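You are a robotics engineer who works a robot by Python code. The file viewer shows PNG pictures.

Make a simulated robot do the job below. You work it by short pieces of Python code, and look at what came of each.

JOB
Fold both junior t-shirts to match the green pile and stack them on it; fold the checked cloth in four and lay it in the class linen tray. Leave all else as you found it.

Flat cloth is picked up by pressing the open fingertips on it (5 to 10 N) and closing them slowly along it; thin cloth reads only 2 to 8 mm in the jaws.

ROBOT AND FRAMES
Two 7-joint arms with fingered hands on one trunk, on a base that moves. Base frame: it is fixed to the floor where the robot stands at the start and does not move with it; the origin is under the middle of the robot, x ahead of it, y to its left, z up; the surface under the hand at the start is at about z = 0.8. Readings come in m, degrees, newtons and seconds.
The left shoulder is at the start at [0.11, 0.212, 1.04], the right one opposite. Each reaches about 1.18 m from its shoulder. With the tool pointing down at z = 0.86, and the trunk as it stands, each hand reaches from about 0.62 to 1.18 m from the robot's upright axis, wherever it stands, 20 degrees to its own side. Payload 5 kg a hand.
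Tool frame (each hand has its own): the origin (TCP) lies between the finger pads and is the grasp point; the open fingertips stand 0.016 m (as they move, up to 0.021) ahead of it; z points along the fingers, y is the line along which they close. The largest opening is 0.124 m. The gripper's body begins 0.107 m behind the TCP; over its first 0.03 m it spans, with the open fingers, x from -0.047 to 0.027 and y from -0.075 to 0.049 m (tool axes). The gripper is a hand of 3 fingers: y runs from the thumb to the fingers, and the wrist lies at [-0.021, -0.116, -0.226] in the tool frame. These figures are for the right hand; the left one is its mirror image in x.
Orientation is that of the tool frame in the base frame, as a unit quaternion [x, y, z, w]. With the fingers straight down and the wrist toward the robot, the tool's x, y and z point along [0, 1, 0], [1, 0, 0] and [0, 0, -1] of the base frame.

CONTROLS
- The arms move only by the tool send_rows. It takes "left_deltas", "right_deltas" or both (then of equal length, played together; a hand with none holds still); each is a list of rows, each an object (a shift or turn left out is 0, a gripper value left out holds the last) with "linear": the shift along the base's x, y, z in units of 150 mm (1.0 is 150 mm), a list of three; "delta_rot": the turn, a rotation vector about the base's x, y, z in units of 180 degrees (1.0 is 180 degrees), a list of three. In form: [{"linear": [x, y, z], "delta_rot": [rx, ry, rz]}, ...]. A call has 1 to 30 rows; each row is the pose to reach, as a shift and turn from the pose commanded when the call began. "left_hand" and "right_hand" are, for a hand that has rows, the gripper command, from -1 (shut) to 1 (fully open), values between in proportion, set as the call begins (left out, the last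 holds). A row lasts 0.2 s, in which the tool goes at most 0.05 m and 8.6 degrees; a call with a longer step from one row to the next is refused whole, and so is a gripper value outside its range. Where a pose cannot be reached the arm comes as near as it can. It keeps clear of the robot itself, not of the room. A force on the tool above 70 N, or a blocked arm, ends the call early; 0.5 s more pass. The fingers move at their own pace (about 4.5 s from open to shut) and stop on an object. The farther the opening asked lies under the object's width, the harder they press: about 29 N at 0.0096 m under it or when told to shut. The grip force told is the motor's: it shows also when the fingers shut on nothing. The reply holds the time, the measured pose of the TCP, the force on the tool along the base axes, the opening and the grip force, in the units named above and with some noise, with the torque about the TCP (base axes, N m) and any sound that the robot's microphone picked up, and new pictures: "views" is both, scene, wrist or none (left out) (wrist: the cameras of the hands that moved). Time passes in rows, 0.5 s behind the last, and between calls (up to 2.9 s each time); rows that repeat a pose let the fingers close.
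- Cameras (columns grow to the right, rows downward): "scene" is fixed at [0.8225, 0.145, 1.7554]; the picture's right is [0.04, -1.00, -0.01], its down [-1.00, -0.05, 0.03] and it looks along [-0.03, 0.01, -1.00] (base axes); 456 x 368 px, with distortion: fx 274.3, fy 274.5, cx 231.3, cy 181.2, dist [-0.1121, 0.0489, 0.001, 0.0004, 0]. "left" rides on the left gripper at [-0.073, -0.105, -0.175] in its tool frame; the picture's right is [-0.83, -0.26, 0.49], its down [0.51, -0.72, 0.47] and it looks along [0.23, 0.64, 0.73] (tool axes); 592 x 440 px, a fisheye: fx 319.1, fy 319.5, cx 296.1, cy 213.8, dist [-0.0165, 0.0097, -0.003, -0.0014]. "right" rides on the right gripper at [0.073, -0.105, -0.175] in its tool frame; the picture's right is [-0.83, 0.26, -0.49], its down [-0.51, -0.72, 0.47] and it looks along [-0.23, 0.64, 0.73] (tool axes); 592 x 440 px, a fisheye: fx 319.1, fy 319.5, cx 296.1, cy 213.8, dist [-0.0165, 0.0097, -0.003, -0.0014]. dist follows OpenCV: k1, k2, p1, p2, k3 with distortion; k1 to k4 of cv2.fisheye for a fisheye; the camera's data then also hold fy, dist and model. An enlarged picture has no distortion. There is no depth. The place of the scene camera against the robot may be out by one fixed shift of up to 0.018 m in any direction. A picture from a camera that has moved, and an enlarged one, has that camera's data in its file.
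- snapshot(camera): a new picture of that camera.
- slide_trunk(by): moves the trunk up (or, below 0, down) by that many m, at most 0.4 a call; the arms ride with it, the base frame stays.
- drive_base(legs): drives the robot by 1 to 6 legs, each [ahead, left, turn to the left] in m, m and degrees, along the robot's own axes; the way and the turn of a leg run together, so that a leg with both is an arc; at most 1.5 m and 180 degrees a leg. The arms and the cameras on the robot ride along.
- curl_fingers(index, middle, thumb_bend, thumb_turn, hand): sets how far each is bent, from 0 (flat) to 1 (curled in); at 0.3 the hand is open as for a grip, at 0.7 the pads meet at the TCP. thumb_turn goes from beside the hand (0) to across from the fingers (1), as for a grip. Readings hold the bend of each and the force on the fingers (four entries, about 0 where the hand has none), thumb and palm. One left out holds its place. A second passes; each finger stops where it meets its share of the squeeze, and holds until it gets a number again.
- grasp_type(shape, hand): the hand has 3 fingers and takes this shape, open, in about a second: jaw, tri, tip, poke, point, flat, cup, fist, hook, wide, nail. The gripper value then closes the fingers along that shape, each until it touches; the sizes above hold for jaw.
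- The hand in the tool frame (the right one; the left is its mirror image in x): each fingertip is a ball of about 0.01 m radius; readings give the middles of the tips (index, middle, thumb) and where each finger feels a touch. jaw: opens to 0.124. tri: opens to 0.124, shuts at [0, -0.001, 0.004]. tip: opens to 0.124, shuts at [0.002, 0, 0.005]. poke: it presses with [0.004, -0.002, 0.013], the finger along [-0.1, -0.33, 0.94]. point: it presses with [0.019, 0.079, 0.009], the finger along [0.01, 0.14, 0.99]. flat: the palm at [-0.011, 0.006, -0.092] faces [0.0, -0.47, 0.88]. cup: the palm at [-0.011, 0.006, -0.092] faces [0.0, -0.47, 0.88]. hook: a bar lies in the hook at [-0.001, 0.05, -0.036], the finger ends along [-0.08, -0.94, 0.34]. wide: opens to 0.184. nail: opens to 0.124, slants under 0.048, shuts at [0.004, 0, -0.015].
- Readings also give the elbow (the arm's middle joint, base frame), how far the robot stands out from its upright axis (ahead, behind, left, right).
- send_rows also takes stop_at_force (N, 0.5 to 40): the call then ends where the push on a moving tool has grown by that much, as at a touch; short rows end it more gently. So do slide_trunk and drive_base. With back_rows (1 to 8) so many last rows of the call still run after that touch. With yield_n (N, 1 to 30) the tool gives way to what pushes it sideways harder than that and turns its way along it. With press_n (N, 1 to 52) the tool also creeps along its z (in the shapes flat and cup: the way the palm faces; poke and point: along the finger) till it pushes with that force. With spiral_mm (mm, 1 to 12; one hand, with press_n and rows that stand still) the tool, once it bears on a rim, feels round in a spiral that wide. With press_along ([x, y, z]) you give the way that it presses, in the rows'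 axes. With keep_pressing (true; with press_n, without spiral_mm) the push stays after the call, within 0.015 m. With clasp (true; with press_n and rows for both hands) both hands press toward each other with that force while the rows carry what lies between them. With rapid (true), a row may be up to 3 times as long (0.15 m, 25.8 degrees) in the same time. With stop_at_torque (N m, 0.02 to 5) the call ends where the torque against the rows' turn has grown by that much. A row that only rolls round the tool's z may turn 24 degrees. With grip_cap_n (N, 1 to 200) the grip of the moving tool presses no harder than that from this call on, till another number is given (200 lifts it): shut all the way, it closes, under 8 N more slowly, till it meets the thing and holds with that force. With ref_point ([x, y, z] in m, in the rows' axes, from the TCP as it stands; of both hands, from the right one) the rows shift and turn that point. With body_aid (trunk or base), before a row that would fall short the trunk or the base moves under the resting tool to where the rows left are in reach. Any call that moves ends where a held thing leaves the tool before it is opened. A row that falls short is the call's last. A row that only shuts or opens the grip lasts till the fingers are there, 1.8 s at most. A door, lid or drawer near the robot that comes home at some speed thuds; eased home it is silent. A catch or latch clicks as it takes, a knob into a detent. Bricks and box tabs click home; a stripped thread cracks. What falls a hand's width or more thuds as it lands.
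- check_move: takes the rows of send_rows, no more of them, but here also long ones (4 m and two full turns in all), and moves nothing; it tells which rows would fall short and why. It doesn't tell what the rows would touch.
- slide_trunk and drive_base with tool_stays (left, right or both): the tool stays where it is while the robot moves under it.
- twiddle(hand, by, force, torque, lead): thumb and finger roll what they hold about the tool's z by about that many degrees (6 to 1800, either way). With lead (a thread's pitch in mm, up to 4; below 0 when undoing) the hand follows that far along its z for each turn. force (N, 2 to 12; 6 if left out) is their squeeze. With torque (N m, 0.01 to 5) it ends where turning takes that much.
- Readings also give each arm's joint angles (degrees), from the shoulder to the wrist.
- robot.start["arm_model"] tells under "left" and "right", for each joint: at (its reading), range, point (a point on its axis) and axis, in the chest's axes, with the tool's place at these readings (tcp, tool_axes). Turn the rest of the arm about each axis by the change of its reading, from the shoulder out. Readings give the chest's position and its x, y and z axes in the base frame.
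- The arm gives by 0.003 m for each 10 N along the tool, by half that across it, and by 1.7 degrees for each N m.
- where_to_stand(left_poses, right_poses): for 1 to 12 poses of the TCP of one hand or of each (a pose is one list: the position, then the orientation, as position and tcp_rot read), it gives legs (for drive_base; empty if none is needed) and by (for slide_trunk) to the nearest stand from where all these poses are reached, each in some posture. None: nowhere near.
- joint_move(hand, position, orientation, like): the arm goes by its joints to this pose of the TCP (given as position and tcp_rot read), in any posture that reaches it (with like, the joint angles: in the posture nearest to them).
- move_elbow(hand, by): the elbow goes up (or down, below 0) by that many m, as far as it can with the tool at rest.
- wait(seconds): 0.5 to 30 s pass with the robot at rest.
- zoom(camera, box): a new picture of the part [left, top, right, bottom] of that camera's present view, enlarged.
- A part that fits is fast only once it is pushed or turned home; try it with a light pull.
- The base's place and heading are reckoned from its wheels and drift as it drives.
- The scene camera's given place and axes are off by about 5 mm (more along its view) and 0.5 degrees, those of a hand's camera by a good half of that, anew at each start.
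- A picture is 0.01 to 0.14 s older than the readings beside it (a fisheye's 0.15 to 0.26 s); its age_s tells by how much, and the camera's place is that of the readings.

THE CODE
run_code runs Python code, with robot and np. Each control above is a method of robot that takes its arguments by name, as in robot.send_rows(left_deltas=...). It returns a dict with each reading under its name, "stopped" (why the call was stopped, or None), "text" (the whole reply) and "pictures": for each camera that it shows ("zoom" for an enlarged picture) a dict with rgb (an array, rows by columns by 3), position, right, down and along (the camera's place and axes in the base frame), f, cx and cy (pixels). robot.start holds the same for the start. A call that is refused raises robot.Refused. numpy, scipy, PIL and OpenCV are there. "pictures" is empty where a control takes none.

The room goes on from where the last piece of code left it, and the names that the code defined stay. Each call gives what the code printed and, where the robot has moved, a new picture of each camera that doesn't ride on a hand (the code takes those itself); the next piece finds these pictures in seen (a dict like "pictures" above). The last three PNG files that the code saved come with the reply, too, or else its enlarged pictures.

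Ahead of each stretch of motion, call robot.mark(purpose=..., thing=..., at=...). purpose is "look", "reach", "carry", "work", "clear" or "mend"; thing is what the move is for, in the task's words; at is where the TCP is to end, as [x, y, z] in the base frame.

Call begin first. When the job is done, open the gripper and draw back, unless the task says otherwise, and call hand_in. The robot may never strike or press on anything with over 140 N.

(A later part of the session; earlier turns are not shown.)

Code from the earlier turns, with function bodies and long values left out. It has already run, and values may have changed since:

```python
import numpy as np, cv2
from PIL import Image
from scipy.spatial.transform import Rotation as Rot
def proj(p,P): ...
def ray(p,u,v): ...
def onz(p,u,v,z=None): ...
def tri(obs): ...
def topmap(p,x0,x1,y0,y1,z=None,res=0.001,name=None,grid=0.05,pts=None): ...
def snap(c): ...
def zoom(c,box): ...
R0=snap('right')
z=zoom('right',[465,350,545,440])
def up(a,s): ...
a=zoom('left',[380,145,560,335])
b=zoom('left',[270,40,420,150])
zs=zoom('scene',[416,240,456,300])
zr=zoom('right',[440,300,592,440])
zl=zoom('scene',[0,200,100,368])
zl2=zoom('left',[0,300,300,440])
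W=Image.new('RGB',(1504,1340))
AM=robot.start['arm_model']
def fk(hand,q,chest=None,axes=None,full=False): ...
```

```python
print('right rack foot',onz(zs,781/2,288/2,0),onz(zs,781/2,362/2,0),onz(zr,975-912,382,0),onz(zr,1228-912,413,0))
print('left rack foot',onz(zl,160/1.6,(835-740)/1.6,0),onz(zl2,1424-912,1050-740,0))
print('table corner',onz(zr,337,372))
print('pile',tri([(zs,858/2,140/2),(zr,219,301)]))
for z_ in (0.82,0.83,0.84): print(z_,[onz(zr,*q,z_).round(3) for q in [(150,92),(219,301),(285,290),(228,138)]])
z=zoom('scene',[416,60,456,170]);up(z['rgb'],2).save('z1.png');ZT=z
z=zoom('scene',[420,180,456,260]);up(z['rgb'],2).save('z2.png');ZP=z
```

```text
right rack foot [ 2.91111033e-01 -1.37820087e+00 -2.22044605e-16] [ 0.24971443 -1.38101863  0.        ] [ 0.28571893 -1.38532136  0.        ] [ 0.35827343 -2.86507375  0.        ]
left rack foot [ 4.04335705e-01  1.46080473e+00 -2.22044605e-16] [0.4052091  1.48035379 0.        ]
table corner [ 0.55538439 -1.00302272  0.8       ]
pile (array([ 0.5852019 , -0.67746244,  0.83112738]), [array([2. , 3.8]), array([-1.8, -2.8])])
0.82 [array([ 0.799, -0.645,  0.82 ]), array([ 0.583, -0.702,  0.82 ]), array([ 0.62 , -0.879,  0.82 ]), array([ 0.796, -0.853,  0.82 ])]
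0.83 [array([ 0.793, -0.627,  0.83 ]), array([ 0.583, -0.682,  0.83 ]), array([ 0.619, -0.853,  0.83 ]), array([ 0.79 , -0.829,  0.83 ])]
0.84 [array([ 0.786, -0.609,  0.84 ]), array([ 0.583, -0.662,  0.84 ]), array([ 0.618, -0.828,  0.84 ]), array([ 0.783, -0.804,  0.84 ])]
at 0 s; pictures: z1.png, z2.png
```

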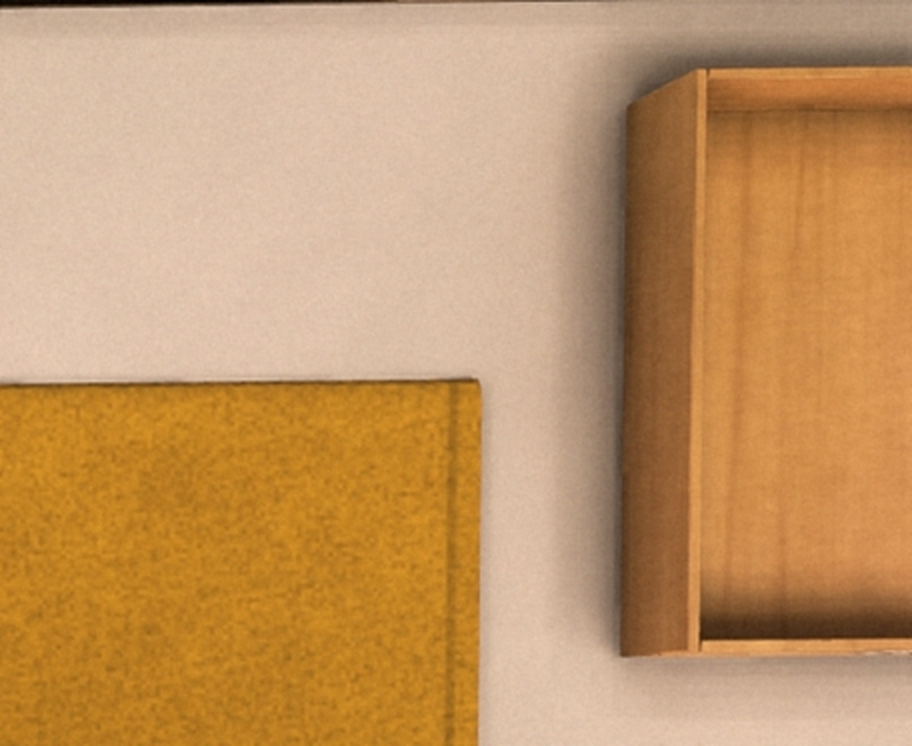

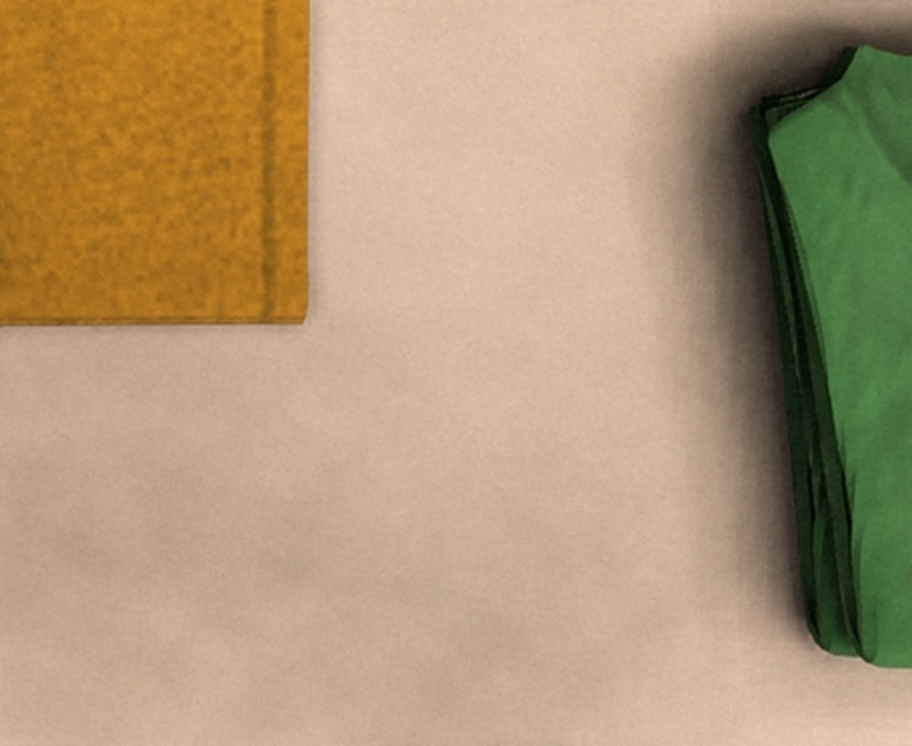

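```python
from scipy.optimize import least_squares
from scipy.interpolate import PchipInterpolator, CubicSpline
RB=Rot.from_matrix(np.array([[0,1,0],[1,0,0],[0,0,-1.]]).T)
def ori(yaw=0,tilt=0,roll=0):
    return Rot.from_euler('z',yaw,degrees=True)*Rot.from_euler('x',roll,degrees=True)*Rot.from_euler('y',-tilt,degrees=True)*RB
def ypr(R):
    a=(R*RB.inv()).as_euler('ZXY',degrees=True);return np.array([a[0],-a[2],a[1]])
def pose(p,yaw=0,tilt=0,roll=0): return [float(v) for v in list(p)+list(ori(yaw,tilt,roll).as_quat())]
O=np.array([0.884,-0.464]);A_=np.array([-0.054,0.9985]);B_=np.array([0.9985,0.054])
def sh(a,b,z=0.815): return np.r_[O+a*A_+b*B_,z]
Lp=[pose(sh(.34,-.235),0),pose(sh(.34,.05),0,-15),pose(sh(.34,.235),0),pose(sh(.34,-.05),0,30),pose(sh(.02,.07),-90),pose(sh(.46,.07),-90),pose(sh(.25,0),-90)]
Rp=[pose(sh(.02,-.16),0),pose(sh(.02,-.03),0,-15),pose(sh(.02,.16),0),pose(sh(.02,.03),0,30),pose(sh(.02,-.07),90),pose(sh(.46,-.07),90)]
r=robot.where_to_stand(left_poses=Lp,right_poses=Rp);print(r['text'])
r=robot.where_to_stand(left_poses=Lp[:4],right_poses=Rp[:4]);print(r['text'])
r=robot.where_to_stand(left_poses=[pose([.82,-.72,1.07],10,20),pose([.6,-.76,.86],10,45)]);print(r['text'])
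def ik(hand,P,R,q0,base=(0,0,0),chest=None,axes=None,w0=0.002):
    rg=np.array(AM[hand]['range']);ch=np.array(robot.start['chest position'] if chest is None else chest);ax=np.array(robot.start['chest axes'] if axes is None else axes)
    Rz=Rot.from_euler('z',base[2],degrees=True).as_matrix();ch=Rz@ch+[base[0],base[1],0];ax=(Rz@ax.T).T
    mid=rg.mean(1);half=(rg[:,1]-rg[:,0])/2
    def f(q):
        p,T=fk(hand,q,ch,ax);return np.r_[(p-P)*10,(Rot.from_matrix(T)*R.inv()).as_rotvec()*2,0.02*((q-mid)/half)**3]
    s=least_squares(f,np.clip(q0,rg[:,0]+1,rg[:,1]-1),bounds=(rg[:,0],rg[:,1]),max_nfev=60,x_scale=30)
    e=f(s.x);q=s.x
    return q,np.linalg.norm(e[:3])/10,np.degrees(np.linalg.norm(e[3:6])/2),np.min(np.minimum(q-rg[:,0],rg[:,1]-q)),fk(hand,q,ch,ax,True)[2][3]
for base in [(0,-0.25,0),(-0.05,-0.25,0)]:
    print(base)
    for h,PP in(('left',Lp),('right',Rp)):
        for p in PP:
            q,e,ea,m,el=ik(h,np.array(p[:3]),Rot.from_quat(p[3:]),np.array(robot.start[h+'_joint angles']),base)
            print(h,np.round(p[:3],2),q.round(0),'%.3f %.1f m%.0f'%(e,ea,m),el.round(2))
```

```text
legs: [[0.15, -0.075, 0.0]]
by: -0.1
legs: [[0.15, -0.075, 0.0]]
by: -0.1
legs: [[0.0, -0.375, 0.0], [0.0, 0.0, -15.0]]
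by: 0.0
(0, -0.25, 0)
left [ 0.63 -0.14  0.82] [124.  52. -85. 136.  52. -89.  83.] 0.000 0.0 m8 [0.43 0.32 1.02]
left [ 0.92 -0.12  0.82] [123.  32. -78.  79.  68. -82.  46.] 0.000 0.0 m33 [0.53 0.19 1.01]
left [ 1.1  -0.11  0.82] [119.  16. -62.  46.  49. -67.  27.] 0.000 0.0 m39 [0.57 0.06 0.98]
left [ 0.82 -0.13  0.82] [ 92.  45. -59. 123.   9. -77.  66.] 0.000 0.0 m21 [0.41 0.28 0.84]
left [ 0.95 -0.44  0.82] [123.  -6. -65.  28.  97. -77. -61.] 0.000 0.0 m17 [ 0.58 -0.12  1.01]
left [ 0.93 -0.    0.82] [118.  34. -66.  53. 107. -88. -72.] 0.000 0.0 m27 [0.52 0.2  0.98]
left [ 0.87 -0.21  0.82] [115.  28. -66.  73. 101. -78. -49.] 0.000 0.0 m37 [0.54 0.16 0.95]
right [ 0.72 -0.45  0.82] [116.  59. -75. 124.  54. -81.  65.] 0.000 0.0 m20 [ 0.38 -0.85  0.99]
right [ 0.85 -0.45  0.82] [123.  44. -80.  92.  70. -82.  48.] 0.000 0.0 m33 [ 0.48 -0.77  1.01]
right [ 1.04 -0.44  0.82] [116.  28. -65.  64.  52. -70.  33.] 0.000 0.0 m45 [ 0.54 -0.66  0.96]
right [ 0.91 -0.44  0.82] [ 94.  46. -55. 108.  15. -64.  59.] 0.000 0.0 m36 [ 0.41 -0.79  0.85]
right [ 0.81 -0.45  0.82] [112.  46. -65.  84. 107. -80. -55.] 0.000 0.0 m35 [ 0.46 -0.78  0.96]
right [ 0.79 -0.01  0.82] [117.   8. -72.  74.  91. -69. -29.] 0.000 0.0 m31 [ 0.58 -0.49  0.96]
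(-0.05, -0.25, 0)
left [ 0.63 -0.14  0.82] [122.  50. -83. 129.  52. -86.  78.] 0.000 0.0 m15 [0.39 0.31 1.01]
left [ 0.92 -0.12  0.82] [121.  27. -73.  68.  65. -83.  39.] 0.000 0.0 m32 [0.5  0.15 0.99]
left [ 1.1  -0.11  0.82] [126.   1. -61.  10.  56. -55.   9.] 0.002 0.5 m8 [ 0.54 -0.06  1.04]
left [ 0.82 -0.13  0.82] [ 93.  42. -57. 115.  10. -73.  63.] 0.000 0.0 m29 [0.38 0.26 0.84]
left [ 0.95 -0.44  0.82] [127. -13. -66.   9. 100. -74. -72.] 0.014 4.9 m7 [ 0.52 -0.18  1.04]
left [ 0.93 -0.    0.82] [121.  24. -63.  32. 103. -92. -81.] 0.000 0.0 m23 [0.51 0.13 1.  ]
left [ 0.87 -0.21  0.82] [117.  22. -65.  60. 101. -81. -56.] 0.000 0.0 m34 [0.51 0.11 0.96]
right [ 0.72 -0.45  0.82] [116.  55. -74. 116.  54. -79.  61.] 0.000 0.0 m28 [ 0.36 -0.83  0.98]
right [ 0.85 -0.45  0.82] [123.  39. -78.  82.  70. -81.  43.] 0.000 0.0 m34 [ 0.45 -0.74  1.01]
right [ 1.04 -0.44  0.82] [117.  20. -61.  49.  50. -67.  25.] 0.000 0.0 m43 [ 0.51 -0.6   0.97]
right [ 0.91 -0.44  0.82] [ 97.  43. -56. 100.  16. -60.  57.] 0.000 0.0 m44 [ 0.39 -0.76  0.86]
right [ 0.81 -0.45  0.82] [115.  40. -65.  73. 107. -83. -60.] 0.000 0.0 m32 [ 0.44 -0.75  0.96]
right [ 0.79 -0.01  0.82] [118.   4. -71.  63.  94. -71. -36.] 0.000 0.0 m27 [ 0.53 -0.46  0.97]
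at 0 s; pictures: scene
```

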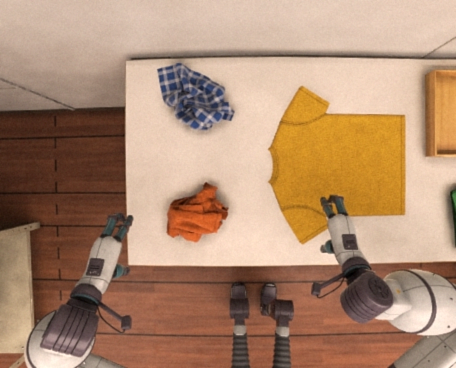

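```python
ST={'r':robot.start}
HANDS=('left','right')
def upd(r):
    d=dict(ST['r']);d.update({k:v for k,v in r.items() if k not in('pictures','text')});ST['r']=d;return r
def cur(h): r=ST['r'];return np.array(r[h+'_position']),Rot.from_quat(r[h+'_tcp_rot'])
def rep(r=None,hs=HANDS,j=False):
    s=ST['r']
    print('t',s['time_s'],'stopped',s['stopped'],'base',s['robot x, y, heading'],'chest',s['chest position'])
    for h in hs:
        print(' ',h,s[h+'_position'],'ypr',ypr(cur(h)[1]).round(1),'F',s[h+'_contact_force'],'w',s[h+'_grip_width'],'g',s[h+'_gripper_force'],'ff',s[h+'_finger forces'])
        if j: print('    q',s[h+'_joint angles'],'el',s[h+'_elbow'],'tips',s[h+'_fingertips'])
def gv(w): return float(np.clip(w/0.124*2-1,-1,1))
def mkrows(h,wps,s,start=None):
    # wps: list of (x,y,z,yaw,tilt,roll); s: knots and samples
    p0,R0_=cur(h) if start is None else start
    K=np.array([np.r_[p0,ypr(R0_)]]+[np.r_[w,np.zeros(6-len(w))] for w in wps],float)
    f=PchipInterpolator(s[0],K,axis=0);X=f(s[1])
    return [{'linear':[float(v) for v in (x[:3]-p0)/0.15],'delta_rot':[float(v) for v in (ori(*x[3:])*R0_.inv()).as_rotvec()/np.pi]} for x in X],X
def plan(L=None,R=None,step=0.035,rstep=6.5,n=None,ease=True):
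    W={h:w for h,w in(('left',L),('right',R)) if w is not None}
    m=len(next(iter(W.values())));seg=np.zeros(m)
    for h,w in W.items():
        assert len(w)==m
        p0,R0_=cur(h);K=np.array([np.r_[p0,ypr(R0_)]]+[np.r_[q,np.zeros(6-len(q))] for q in w],float)
        for i in range(m):
            seg[i]=max(seg[i],np.linalg.norm(K[i+1,:3]-K[i,:3])/step,np.degrees((ori(*K[i+1,3:])*ori(*K[i,3:]).inv()).magnitude())/rstep,1e-3)
    kn=np.r_[0,np.cumsum(seg)];N=n or max(1,int(np.ceil(kn[-1]*(1.2 if ease else 1))))
    while True:
        u=np.arange(1,N+1)/N
        if ease and N>3:
            tt=np.linspace(0,1,400);v=np.minimum(1,np.minimum(tt,1-tt)/0.17+0.15);c=np.cumsum(v);c=(c-c[0])/(c[-1]-c[0]);u=np.interp(u,tt,c)
        out={h:mkrows(h,w,(kn,u*kn[-1])) for h,w in W.items()}
        ok=True
        for h,(rows,X) in out.items():
            l=np.array([[0,0,0]]+[r['linear'] for r in rows])*0.15;rr=Rot.from_rotvec(np.array([[0,0,0]]+[r['delta_rot'] for r in rows])*np.pi)
            if np.linalg.norm(np.diff(l,axis=0),axis=1).max()>0.0495 or np.degrees((rr[1:]*rr[:-1].inv()).magnitude()).max()>8.5: ok=False
        if ok: return out
        N+=1
def rebase(rows,k):
    if k==0: return rows[:30]
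    b=rows[k-1];Rb=Rot.from_rotvec(np.array(b['delta_rot'])*np.pi)
    return [{'linear':[float(v) for v in np.array(r['linear'])-b['linear']],'delta_rot':[float(v) for v in (Rot.from_rotvec(np.array(r['delta_rot'])*np.pi)*Rb.inv()).as_rotvec()/np.pi]} for r in rows[k:k+30]]
def chk(L=None,R=None,**k):
    out=plan(L,R,**k);kw={}
    for h,(rows,X) in out.items():
        idx=np.unique(np.linspace(0,len(rows)-1,min(30,len(rows))).round().astype(int));kw[h+'_deltas']=[rows[i] for i in idx]
    r=robot.check_move(**kw);print(len(rows),'rows:',r['text']);return r
def go(L=None,R=None,lw=None,rw=None,step=0.035,rstep=6.5,n=None,ease=True,hold=0,quiet=False,**extra):
    out=plan(L,R,step,rstep,n,ease);RW={h:o[0]+[o[0][-1]]*hold for h,o in out.items()}
    N=len(next(iter(RW.values())));k=0
    while k<N:
        kw={h+'_deltas':rebase(rows,k) for h,rows in RW.items()}
        if k==0:
            if lw is not None: kw['left_hand']=gv(lw)
            if rw is not None: kw['right_hand']=gv(rw)
        r=upd(robot.send_rows(**kw,**extra));k+=30
        if r['stopped']: break
    if not quiet:
        rep(hs=list(out))
        for ln in r['text'].split('\n'):
            if not ln.startswith(('left_','right_','time_s','trunk travel','robot x','stands out','chest ')): print('  >',ln)
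    return r
def here(h,dx=0,dy=0,dz=0): p,R=cur(h);return np.r_[p+[dx,dy,dz],ypr(R)]
robot.mark(purpose='reach',thing='yellow t-shirt',at=[0.72,-0.45,0.82])
r=upd(robot.drive_base(legs=[[0.0,-0.28,0]]));print(r['text'])
print({k:v for k,v in r['pictures']['scene'].items() if k!='rgb'})
R1=snap('right');L1=snap('left')
W=Image.new('RGB',(1184,440));W.paste(up(L1['rgb'],1),(0,0));W.paste(up(R1['rgb'],1),(592,0));W.save('w.png')
topmap(R1,0.45,1.3,-1.05,-0.1,res=0.0008,name='m.png');
```

```text
time_s: 2.9
left_position: [0.6171, 0.1676, 1.0357]
left_tcp_rot: [0.704, 0.71, -0.001, -0.003]
left_contact_force: [0.1, -0.3, 0.2]
left_torque: [0.03, 0.04, 0.0]
left_grip_width: 0.1239
left_gripper_force: 0.0
left_shape: jaw
left_bend: [0.3, 0.3, 0.3, 0.97]
left_finger forces: [0.0, 0.1, 0.0, 0.0, 0.0, 0.1]
left_fingertips: [[-0.0094, 0.0712, 0.0037], [0.0159, 0.0721, 0.0049], [0.0005, -0.0722, 0.0026]]
left_joint angles: [87.3, 75.9, -11.1, 120.6, 78.7, -98.1, 32.7]
left_elbow: [0.2231, 0.394, 0.985]
right_position: [0.6879, -0.3907, 0.9752]
right_tcp_rot: [0.704, 0.71, 0.001, -0.004]
right_contact_force: [0.3, -0.3, -0.2]
right_torque: [0.03, 0.04, 0.01]
right_grip_width: 0.1237
right_gripper_force: 0.1
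right_shape: jaw
right_bend: [0.3, 0.3, 0.3, 0.97]
right_finger forces: [0.0, 0.0, 0.0, 0.0, 0.0, 0.0]
right_fingertips: [[0.009, 0.0719, 0.004], [-0.0161, 0.0718, 0.0044], [0.0002, -0.0727, 0.0027]]
right_joint angles: [129.7, 47.3, -68.9, 124.3, 67.4, -97.5, 71.1]
right_elbow: [0.465, -0.8189, 1.06]
trunk travel left (down, up): [-0.229, 0.335]
robot x, y, heading: [0.0048, -0.2785, 0.7]
stands out: [0.78, 0.3, 0.76, 0.63]
chest position: [0.0963, -0.2821, 1.0521]
chest axes: [[0.7829, 0.0062, -0.6221], [-0.0069, 1.0, 0.0013], [0.6221, 0.0033, 0.7829]]
{'position': array([0.8225, 0.145 , 1.7554]), 'right': array([ 0.0447, -0.9989, -0.0135]), 'down': array([-0.9986, -0.0451,  0.027 ]), 'along': array([-0.0276,  0.0123, -0.9995]), 'f': 274.3, 'cx': 231.3, 'cy': 181.2, 'fy': 274.5, 'dist': array([-0.1121,  0.0489,  0.001 ,  0.0004,  0.    ]), 'model': 'radial', 'age_s': 0.124}
at 3 s; pictures: scene, w.png, m.png
```

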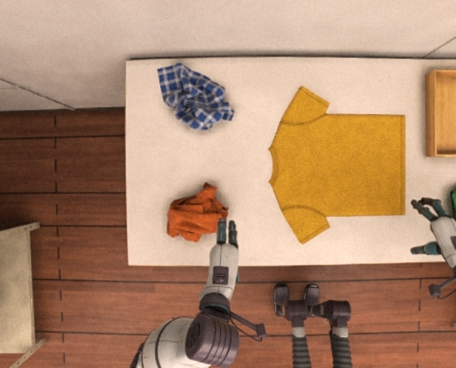

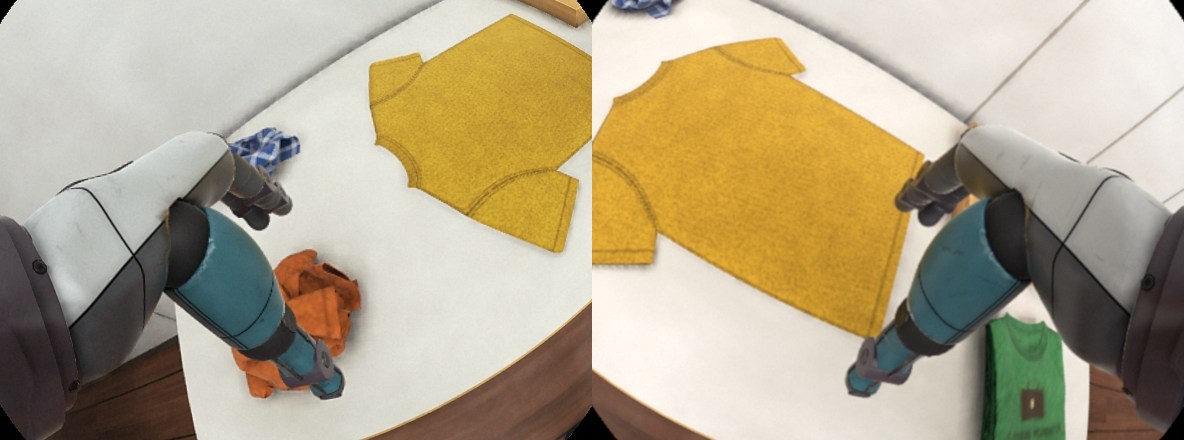

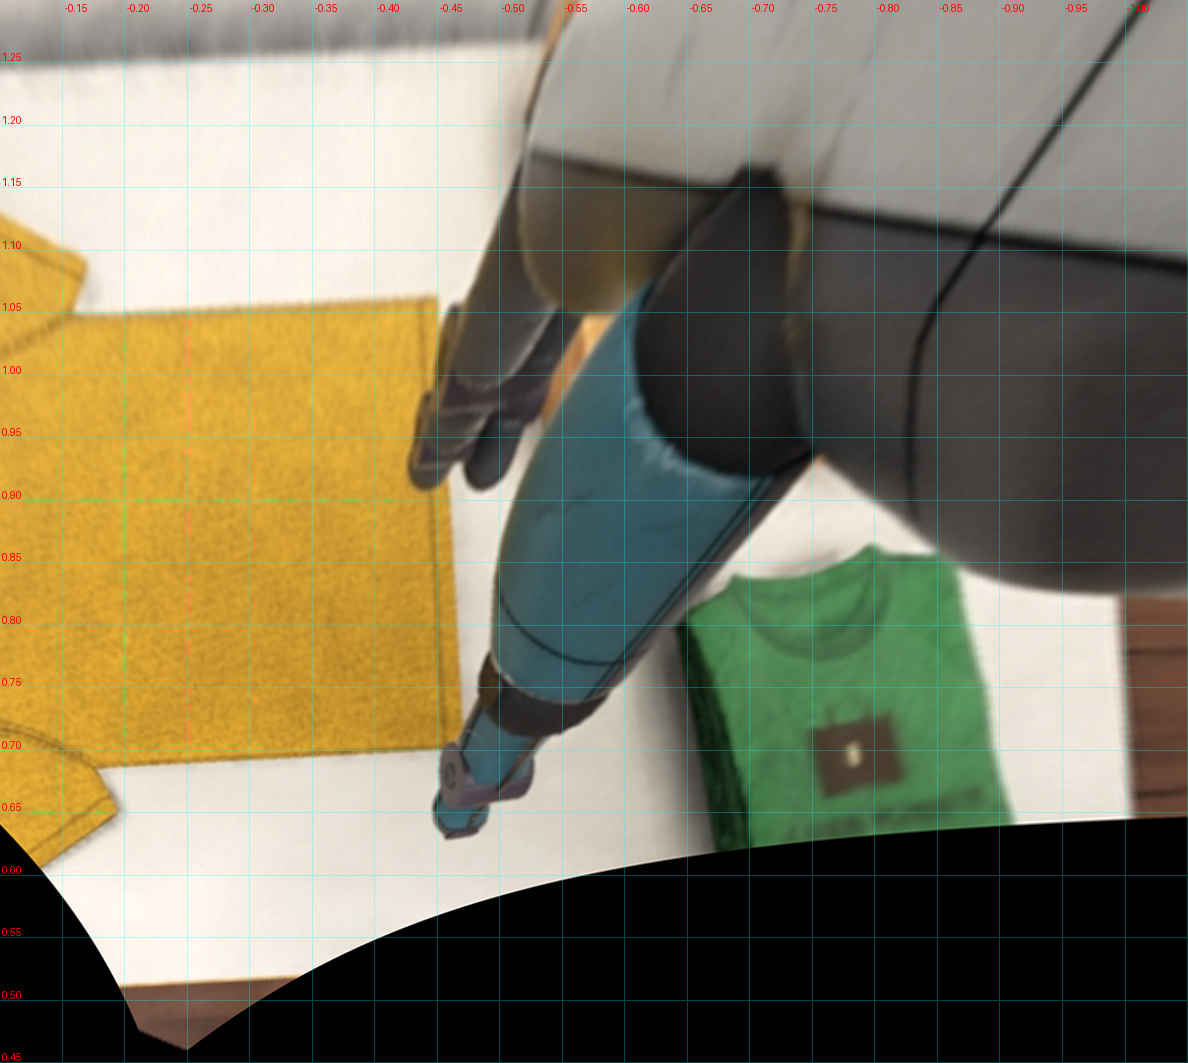

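```python
ZG1=zoom('right',[380,305,500,440]);up(ZG1['rgb'],1.5).save('z1.png')
topmap(ZG1,0.53,0.9,-0.95,-0.58,z=0.825,res=0.0004,name='z2.png')
ZY=zoom('scene',[255,78,420,250])
topmap(ZY,0.55,1.18,-0.52,0.1,z=0.802,res=0.0006,name='m.png',pts=[sh(a,b) for a,b in [(0,.179),(0,-.179),(.29,.179),(.29,-.179),(.375,.279),(.375,-.279),(.277,.22),(.277,-.22),(.5,.057),(.5,-.057)]]);
```

```text
at 3 s; pictures: z1.png, z2.png, m.png
```

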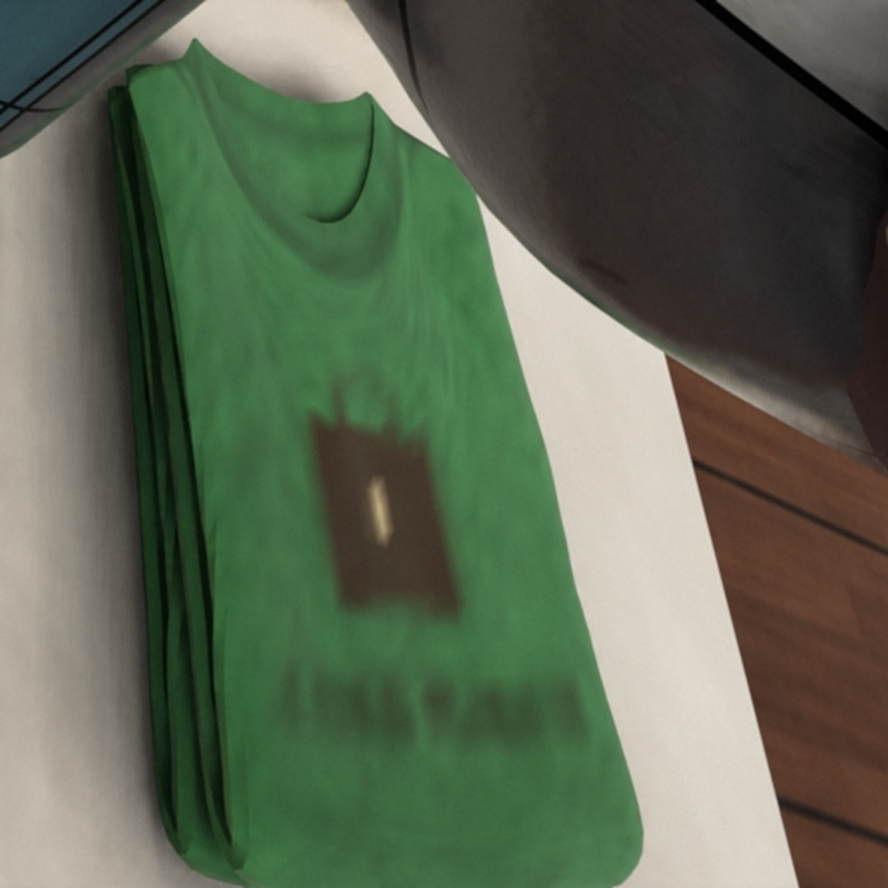

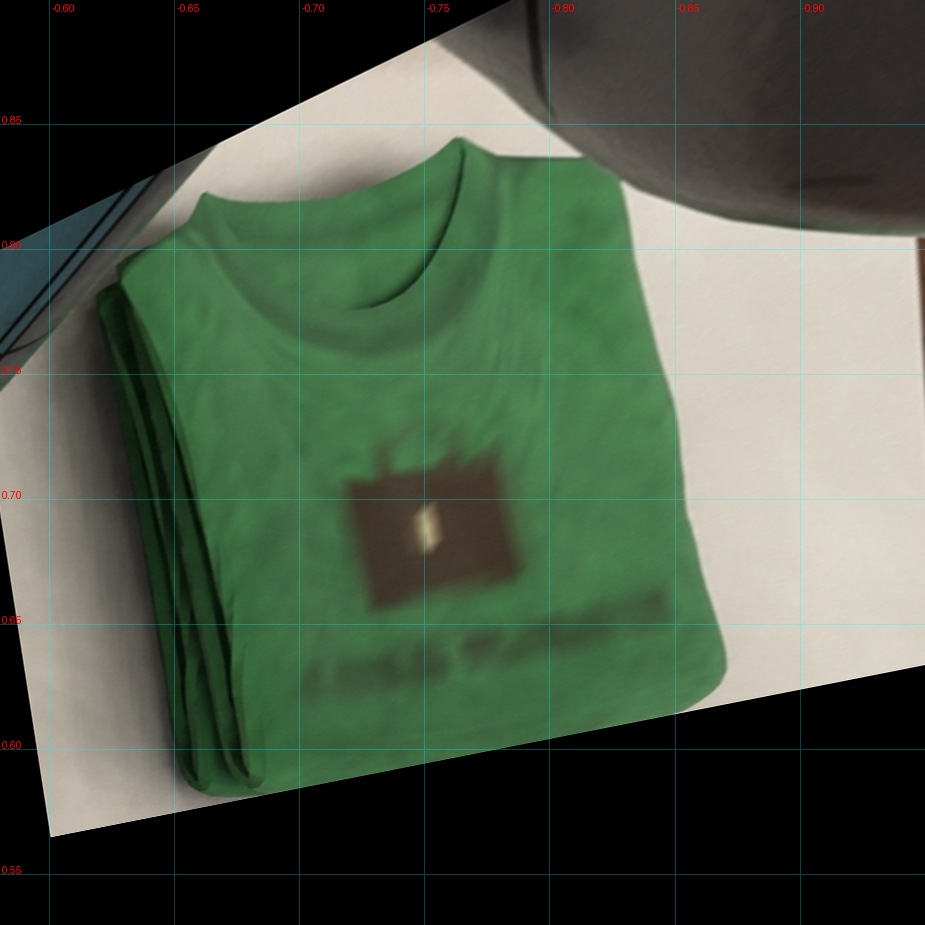

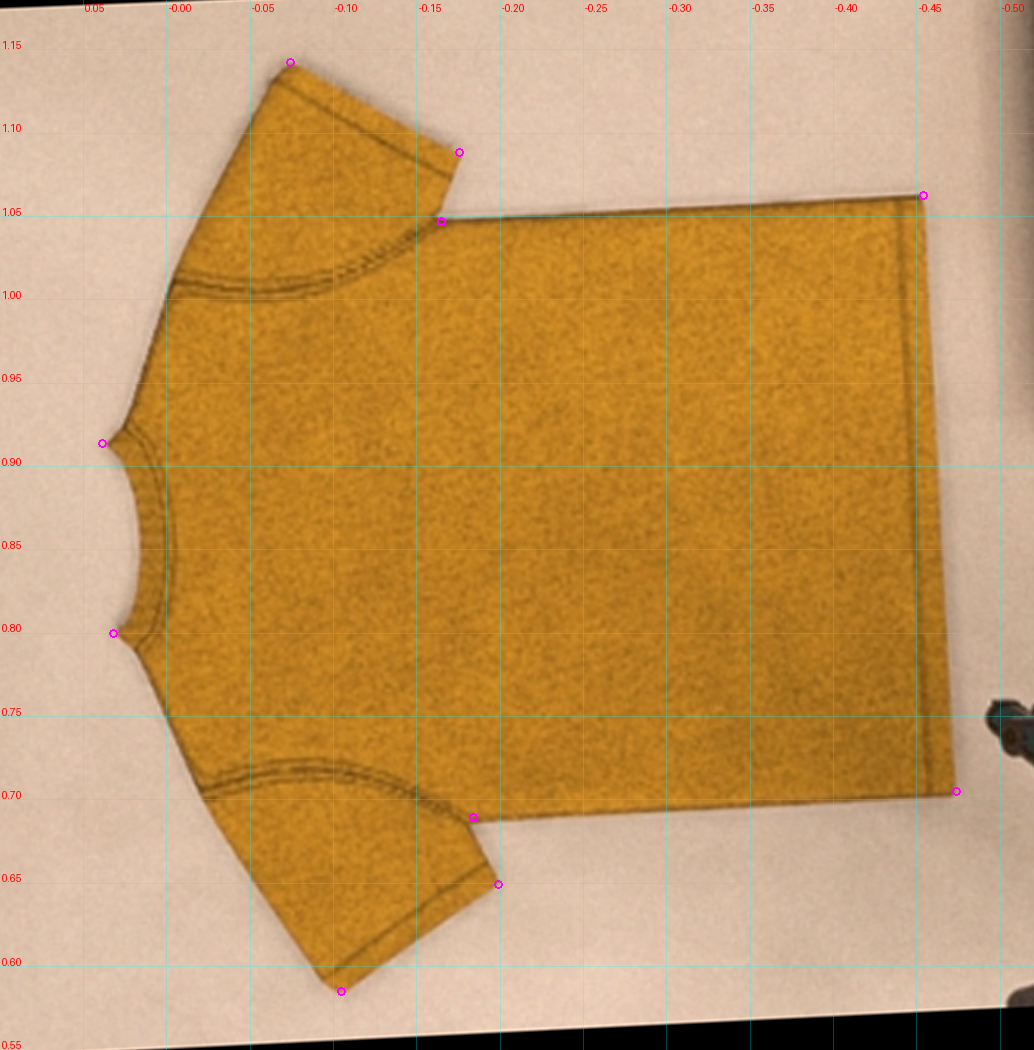

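```python
O=np.array([0.883,-0.463]);YAW=3.1
def W_(a,b,z,yaw=0,tilt=0,roll=0): return np.r_[sh(a,b,z),YAW+yaw,tilt,roll]
Lw=[W_(.40,-.245,0.91),W_(.362,-.249,0.835)];Rw=[W_(.035,-.16,0.89),W_(.027,-.159,0.835)]
chk(Lw,Rw)
robot.mark(purpose='reach',thing='yellow t-shirt',at=list(sh(.027,-.159,0.82)))
go(Lw,Rw,lw=0.03,rw=0.03,step=0.028,hold=2);rep(j=True)
def tips(h):
    p,R=cur(h);return p+R.apply(np.array(ST['r'][h+'_fingertips']))
def wz(h,half=70,c=None):
    p=snap(h);u,v=proj(p,cur(h)[0] if c is None else c)
    return zoom(h,[max(0,u-half),max(0,v-half),min(592,u+half),min(440,v+half)])
def both(name='w.png',half=70):
    a=wz('left',half);b=wz('right',half)
    W=Image.new('RGB',(1184,592));W.paste(up(a['rgb'],1),(0,0));W.paste(up(b['rgb'],1),(592,0));W.save(name);return a,b
a,b=both()
for h,p in(('left',a),('right',b)):
    c=cur(h)[0];topmap(p,c[0]-.08,c[0]+.1,c[1]-.09,c[1]+.09,z=0.802,res=0.0003,name='m_%s.png'%h,grid=0.02,pts=list(tips(h)))
```

```text
13 rows: every row is in reach
left fingertips at the last pose, as now bent (base frame): [[0.686, -0.119, 0.831], [0.686, -0.094, 0.829], [0.543, -0.117, 0.833]]
right fingertips at the last pose, as now bent (base frame): [[0.793, -0.43, 0.831], [0.796, -0.455, 0.83], [0.651, -0.447, 0.833]]
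t 6.7 stopped None base [0.0048, -0.2781, 0.7] chest [0.0962, -0.2804, 1.0526]
  left [0.6144, -0.1134, 0.8345] ypr [ 3.2 -0.2 -0.3] F [-0.1, 0.1, 0.1] w 0.0304 g 0.2 ff [0.1, 0.0, 0.0, 0.1, 0.1, 0.0]
  right [0.723, -0.4427, 0.8356] ypr [ 3.4 -0.1 -0.1] F [0.1, -0.1, -0.1] w 0.0301 g 0.0 ff [0.0, 0.1, 0.0, 0.0, 0.0, 0.0]
  > left joints allow a turn about the tool's z of: [250.0, -90.0]
  > right joints allow a turn about the tool's z of: [110.0, -230.0]
t 6.7 stopped None base [0.0048, -0.2781, 0.7] chest [0.0962, -0.2804, 1.0526]
  left [0.6144, -0.1134, 0.8345] ypr [ 3.2 -0.2 -0.3] F [-0.1, 0.1, 0.1] w 0.0304 g 0.2 ff [0.1, 0.0, 0.0, 0.1, 0.1, 0.0]
    q [98.0, 53.5, -52.6, 139.2, 49.9, -102.0, 71.2] el [0.3839, 0.3011, 0.9029] tips [[-0.0082, 0.0239, 0.0052], [0.0163, 0.0253, 0.005], [-0.0001, -0.0262, 0.0031]]
  right [0.723, -0.4427, 0.8356] ypr [ 3.4 -0.1 -0.1] F [0.1, -0.1, -0.1] w 0.0301 g 0.0 ff [0.0, 0.1, 0.0, 0.0, 0.0, 0.0]
    q [117.3, 55.1, -74.0, 124.0, 55.3, -82.9, 64.2] el [0.4139, -0.862, 0.9912] tips [[0.0084, 0.0239, 0.0055], [-0.0153, 0.0251, 0.0047], [-0.0004, -0.0266, 0.0049]]
at 7 s; pictures: scene, w.png, m_left.png, m_right.png
```

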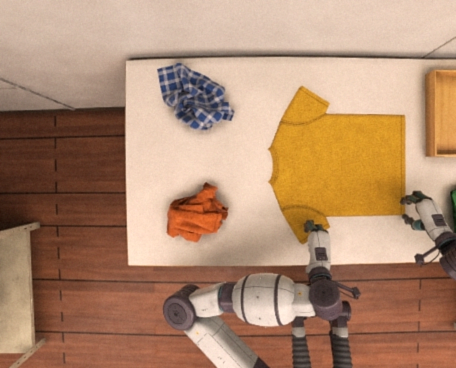

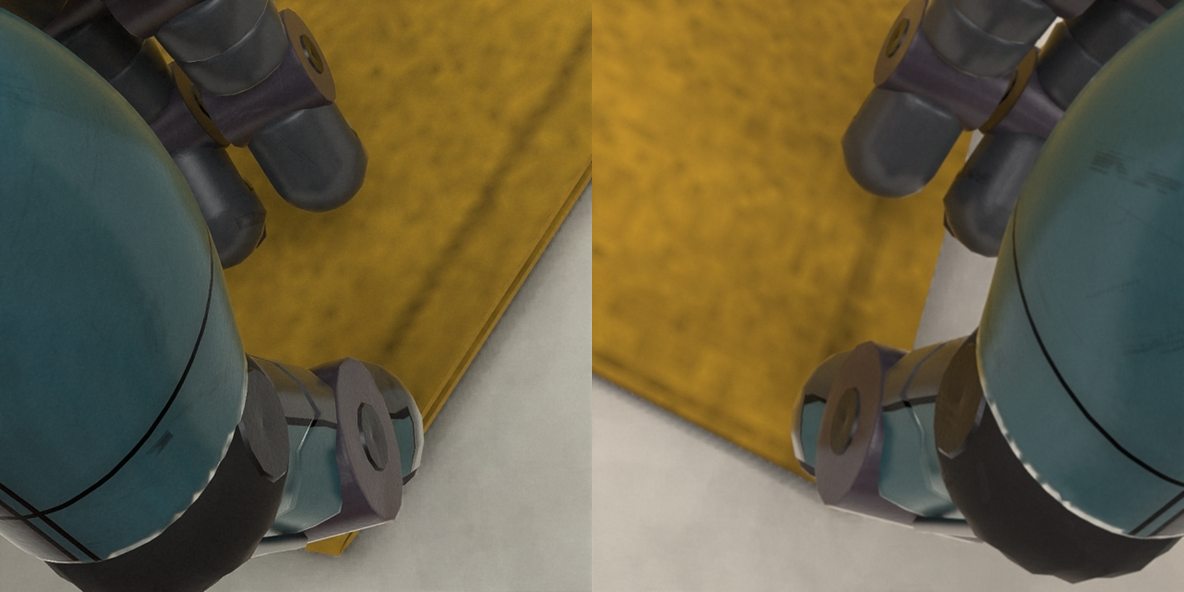

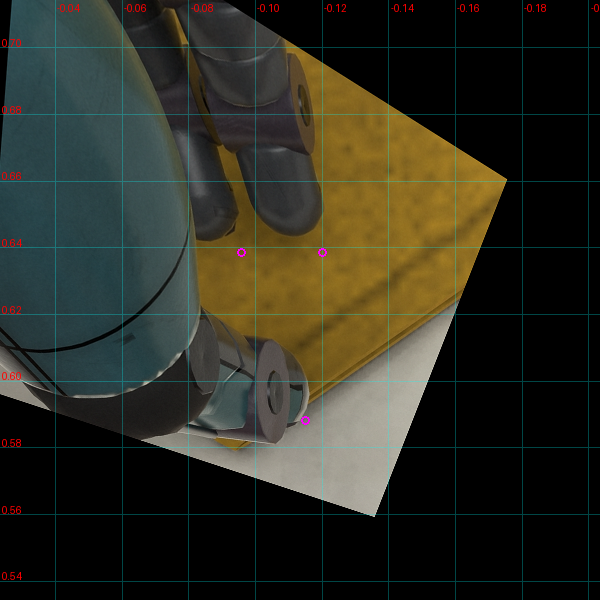

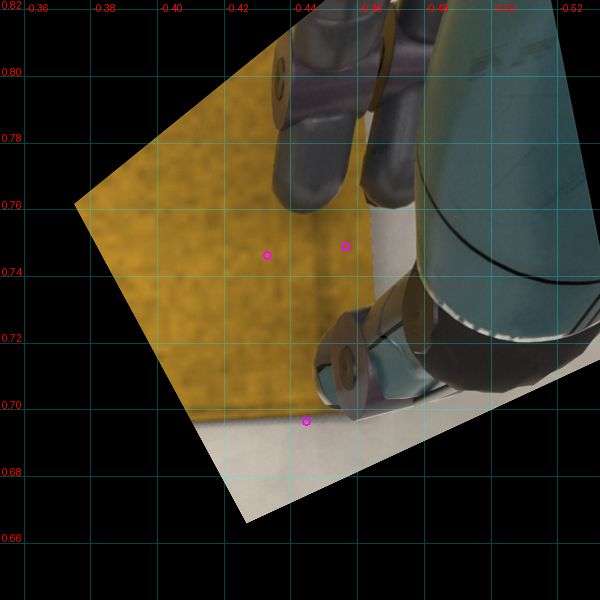

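```python
def rows_lin(vs): return [{'linear':[float(c)/0.15 for c in v]} for v in vs]
def show(r,hs):
    rep(hs=hs)
    for ln in r['text'].split('\n'):
        if not ln.startswith(('left_','right_','time_s','trunk travel','robot x','stands out','chest ','left joints','right joints')): print('  >',ln)
def press(d,N=7,n=5):
    kw={h+'_deltas':rows_lin([np.array(v)*min(1,(i+1)/2) for i in range(n)]) for h,v in d.items()}
    r=upd(robot.send_rows(**kw,press_n=N));show(r,list(d));return r
def pinch(d,N=7,n=8,m=5,**extra):
    kw={h+'_deltas':rows_lin([np.array(v)*min(1,(i+1)/m) for i in range(n)]) for h,v in d.items()}
    for h in d: kw[h+'_hand']=-1
    if N: kw['press_n']=N
    r=upd(robot.send_rows(**kw,**extra));show(r,list(d));return r
press({'left':[0,0.005,-0.013],'right':[0,0.003,-0.014]})
```

```text
t 8.2 stopped None base [0.0048, -0.2781, 0.7] chest [0.0952, -0.2804, 1.0526]
  left [0.6142, -0.1085, 0.8136] ypr [ 3.2  0.3 -0.3] F [1.0, -0.1, 7.8] w 0.0308 g 0.1 ff [0.0, 0.0, 0.1, 0.1, 0.3, 0.0]
  right [0.7229, -0.4395, 0.8133] ypr [3.3 0.2 0.1] F [0.1, -0.5, 7.0] w 0.0297 g 0.1 ff [0.1, 0.0, 0.0, 0.0, 1.9, 0.0]
at 8 s; pictures: scene
```

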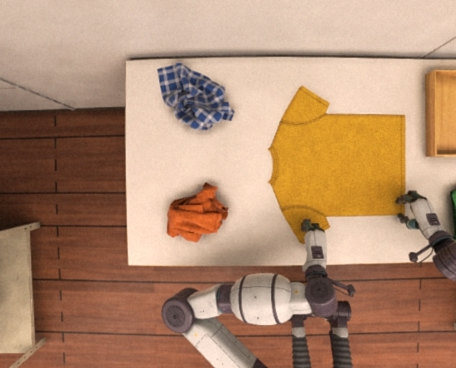

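```python
v=np.r_[B_*0.013,0]
pinch({'left':v,'right':v});rep(j=True)
a,b=both()
```

```text
t 10.3 stopped None base [0.0048, -0.2781, 0.7] chest [0.0953, -0.2802, 1.0525]
  left [0.628, -0.1069, 0.8144] ypr [ 3.2  0.1 -0.2] F [1.4, -1.0, 6.7] w 0.0 g 28.7 ff [0.0, 0.0, 0.1, 0.0, 2.2, 0.1]
  right [0.7358, -0.4387, 0.8137] ypr [3.4 0.2 0.1] F [0.3, 0.7, 7.0] w 0.0 g 29.2 ff [0.0, 0.0, 0.0, 0.1, 0.1, 0.0]
t 10.3 stopped None base [0.0048, -0.2781, 0.7] chest [0.0953, -0.2802, 1.0525]
  left [0.628, -0.1069, 0.8144] ypr [ 3.2  0.1 -0.2] F [1.4, -1.0, 6.7] w 0.0 g 28.7 ff [0.0, 0.0, 0.1, 0.0, 2.2, 0.1]
    q [95.8, 54.1, -53.2, 137.5, 47.1, -99.1, 69.6] el [0.375, 0.3041, 0.894] tips [[-0.008, 0.0045, 0.0052], [0.0157, 0.0046, 0.0049], [0.0015, -0.0111, 0.0055]]
  right [0.7358, -0.4387, 0.8137] ypr [3.4 0.2 0.1] F [0.3, 0.7, 7.0] w 0.0 g 29.2 ff [0.0, 0.0, 0.0, 0.1, 0.1, 0.0]
    q [115.1, 54.0, -74.4, 122.2, 52.7, -81.3, 64.0] el [0.4192, -0.8571, 0.9781] tips [[0.0072, 0.0052, 0.0061], [-0.0159, 0.0021, 0.0057], [-0.001, -0.0117, 0.0033]]
at 11 s; pictures: scene, w.png
```

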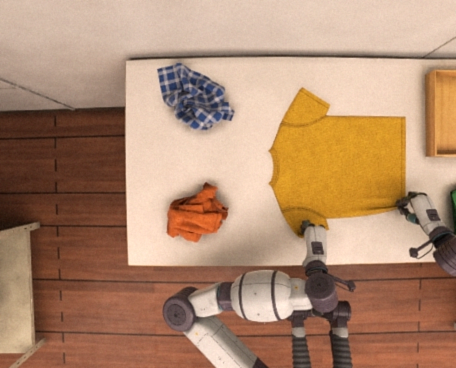

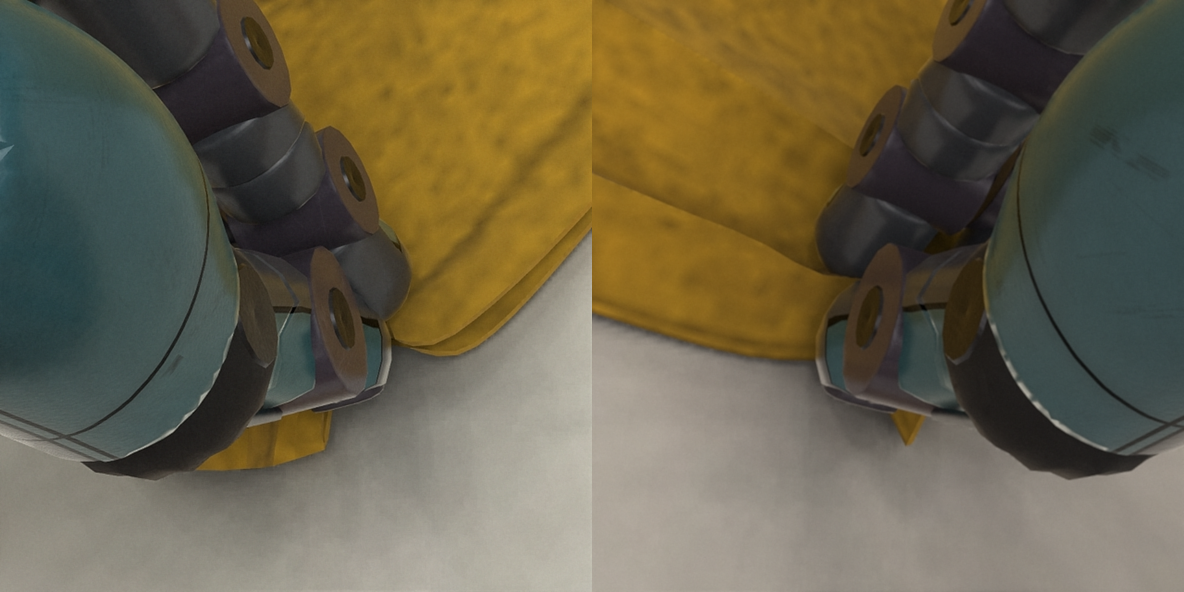

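```python
KEY=[(0,.179),(0,-.179),(.29,.179),(.29,-.179),(.375,.279),(.375,-.279),(.277,.22),(.277,-.22),(.5,.057),(.5,-.057)]
def look(box=[255,78,420,250],ext=(0.55,1.18,-0.52,0.1),pts=None,name='m.png',z=0.802,res=0.0006):
    Z=zoom('scene',box);topmap(Z,*ext,z=z,res=res,name=name,pts=pts);return Z
look(pts=[sh(a,b) for a,b in KEY],name='m0.png')
def ab(h): p=cur(h)[0];return np.array([(p[:2]-O)@A_,(p[:2]-O)@B_,p[2]])
print(ab('left'),ab('right'))
robot.mark(purpose='work',thing='yellow t-shirt',at=list(sh(.03,-.105,0.862)))
Lw=[W_(.365,-.222,0.85),W_(.365,-.185,0.90),W_(.365,-.125,0.935)]
Rw=[W_(.03,-.143,0.828),W_(.03,-.13,0.846),W_(.03,-.11,0.858)]
go(Lw,Rw,step=0.02)
a,b=both(half=130)
look(pts=[sh(a,b) for a,b in KEY]);
```

```text
[ 0.36933585 -0.2353881   0.8144    ] [ 0.03221235 -0.145667    0.8137    ]
t 13.6 stopped None base [0.0048, -0.2781, 0.7] chest [0.0962, -0.2802, 1.0523]
  left [0.7386, -0.1059, 0.9308] ypr [ 3.2 -0.2  0.2] F [-0.1, -0.2, -0.2] w 0.0 g 29.2 ff [0.0, 0.0, 0.1, 0.0, 0.0, 0.0]
  right [0.7714, -0.4395, 0.8537] ypr [ 2.9 -0.5  0.2] F [0.4, 0.4, 0.0] w 0.0 g 29.0 ff [0.0, 0.1, 0.0, 0.0, 0.0, 0.0]
  > left joints allow a turn about the tool's z of: [220.0, -120.0]
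  > right joints allow a turn about the tool's z of: [120.0, -220.0]
at 17 s; pictures: scene, m0.png, w.png, m.png
```

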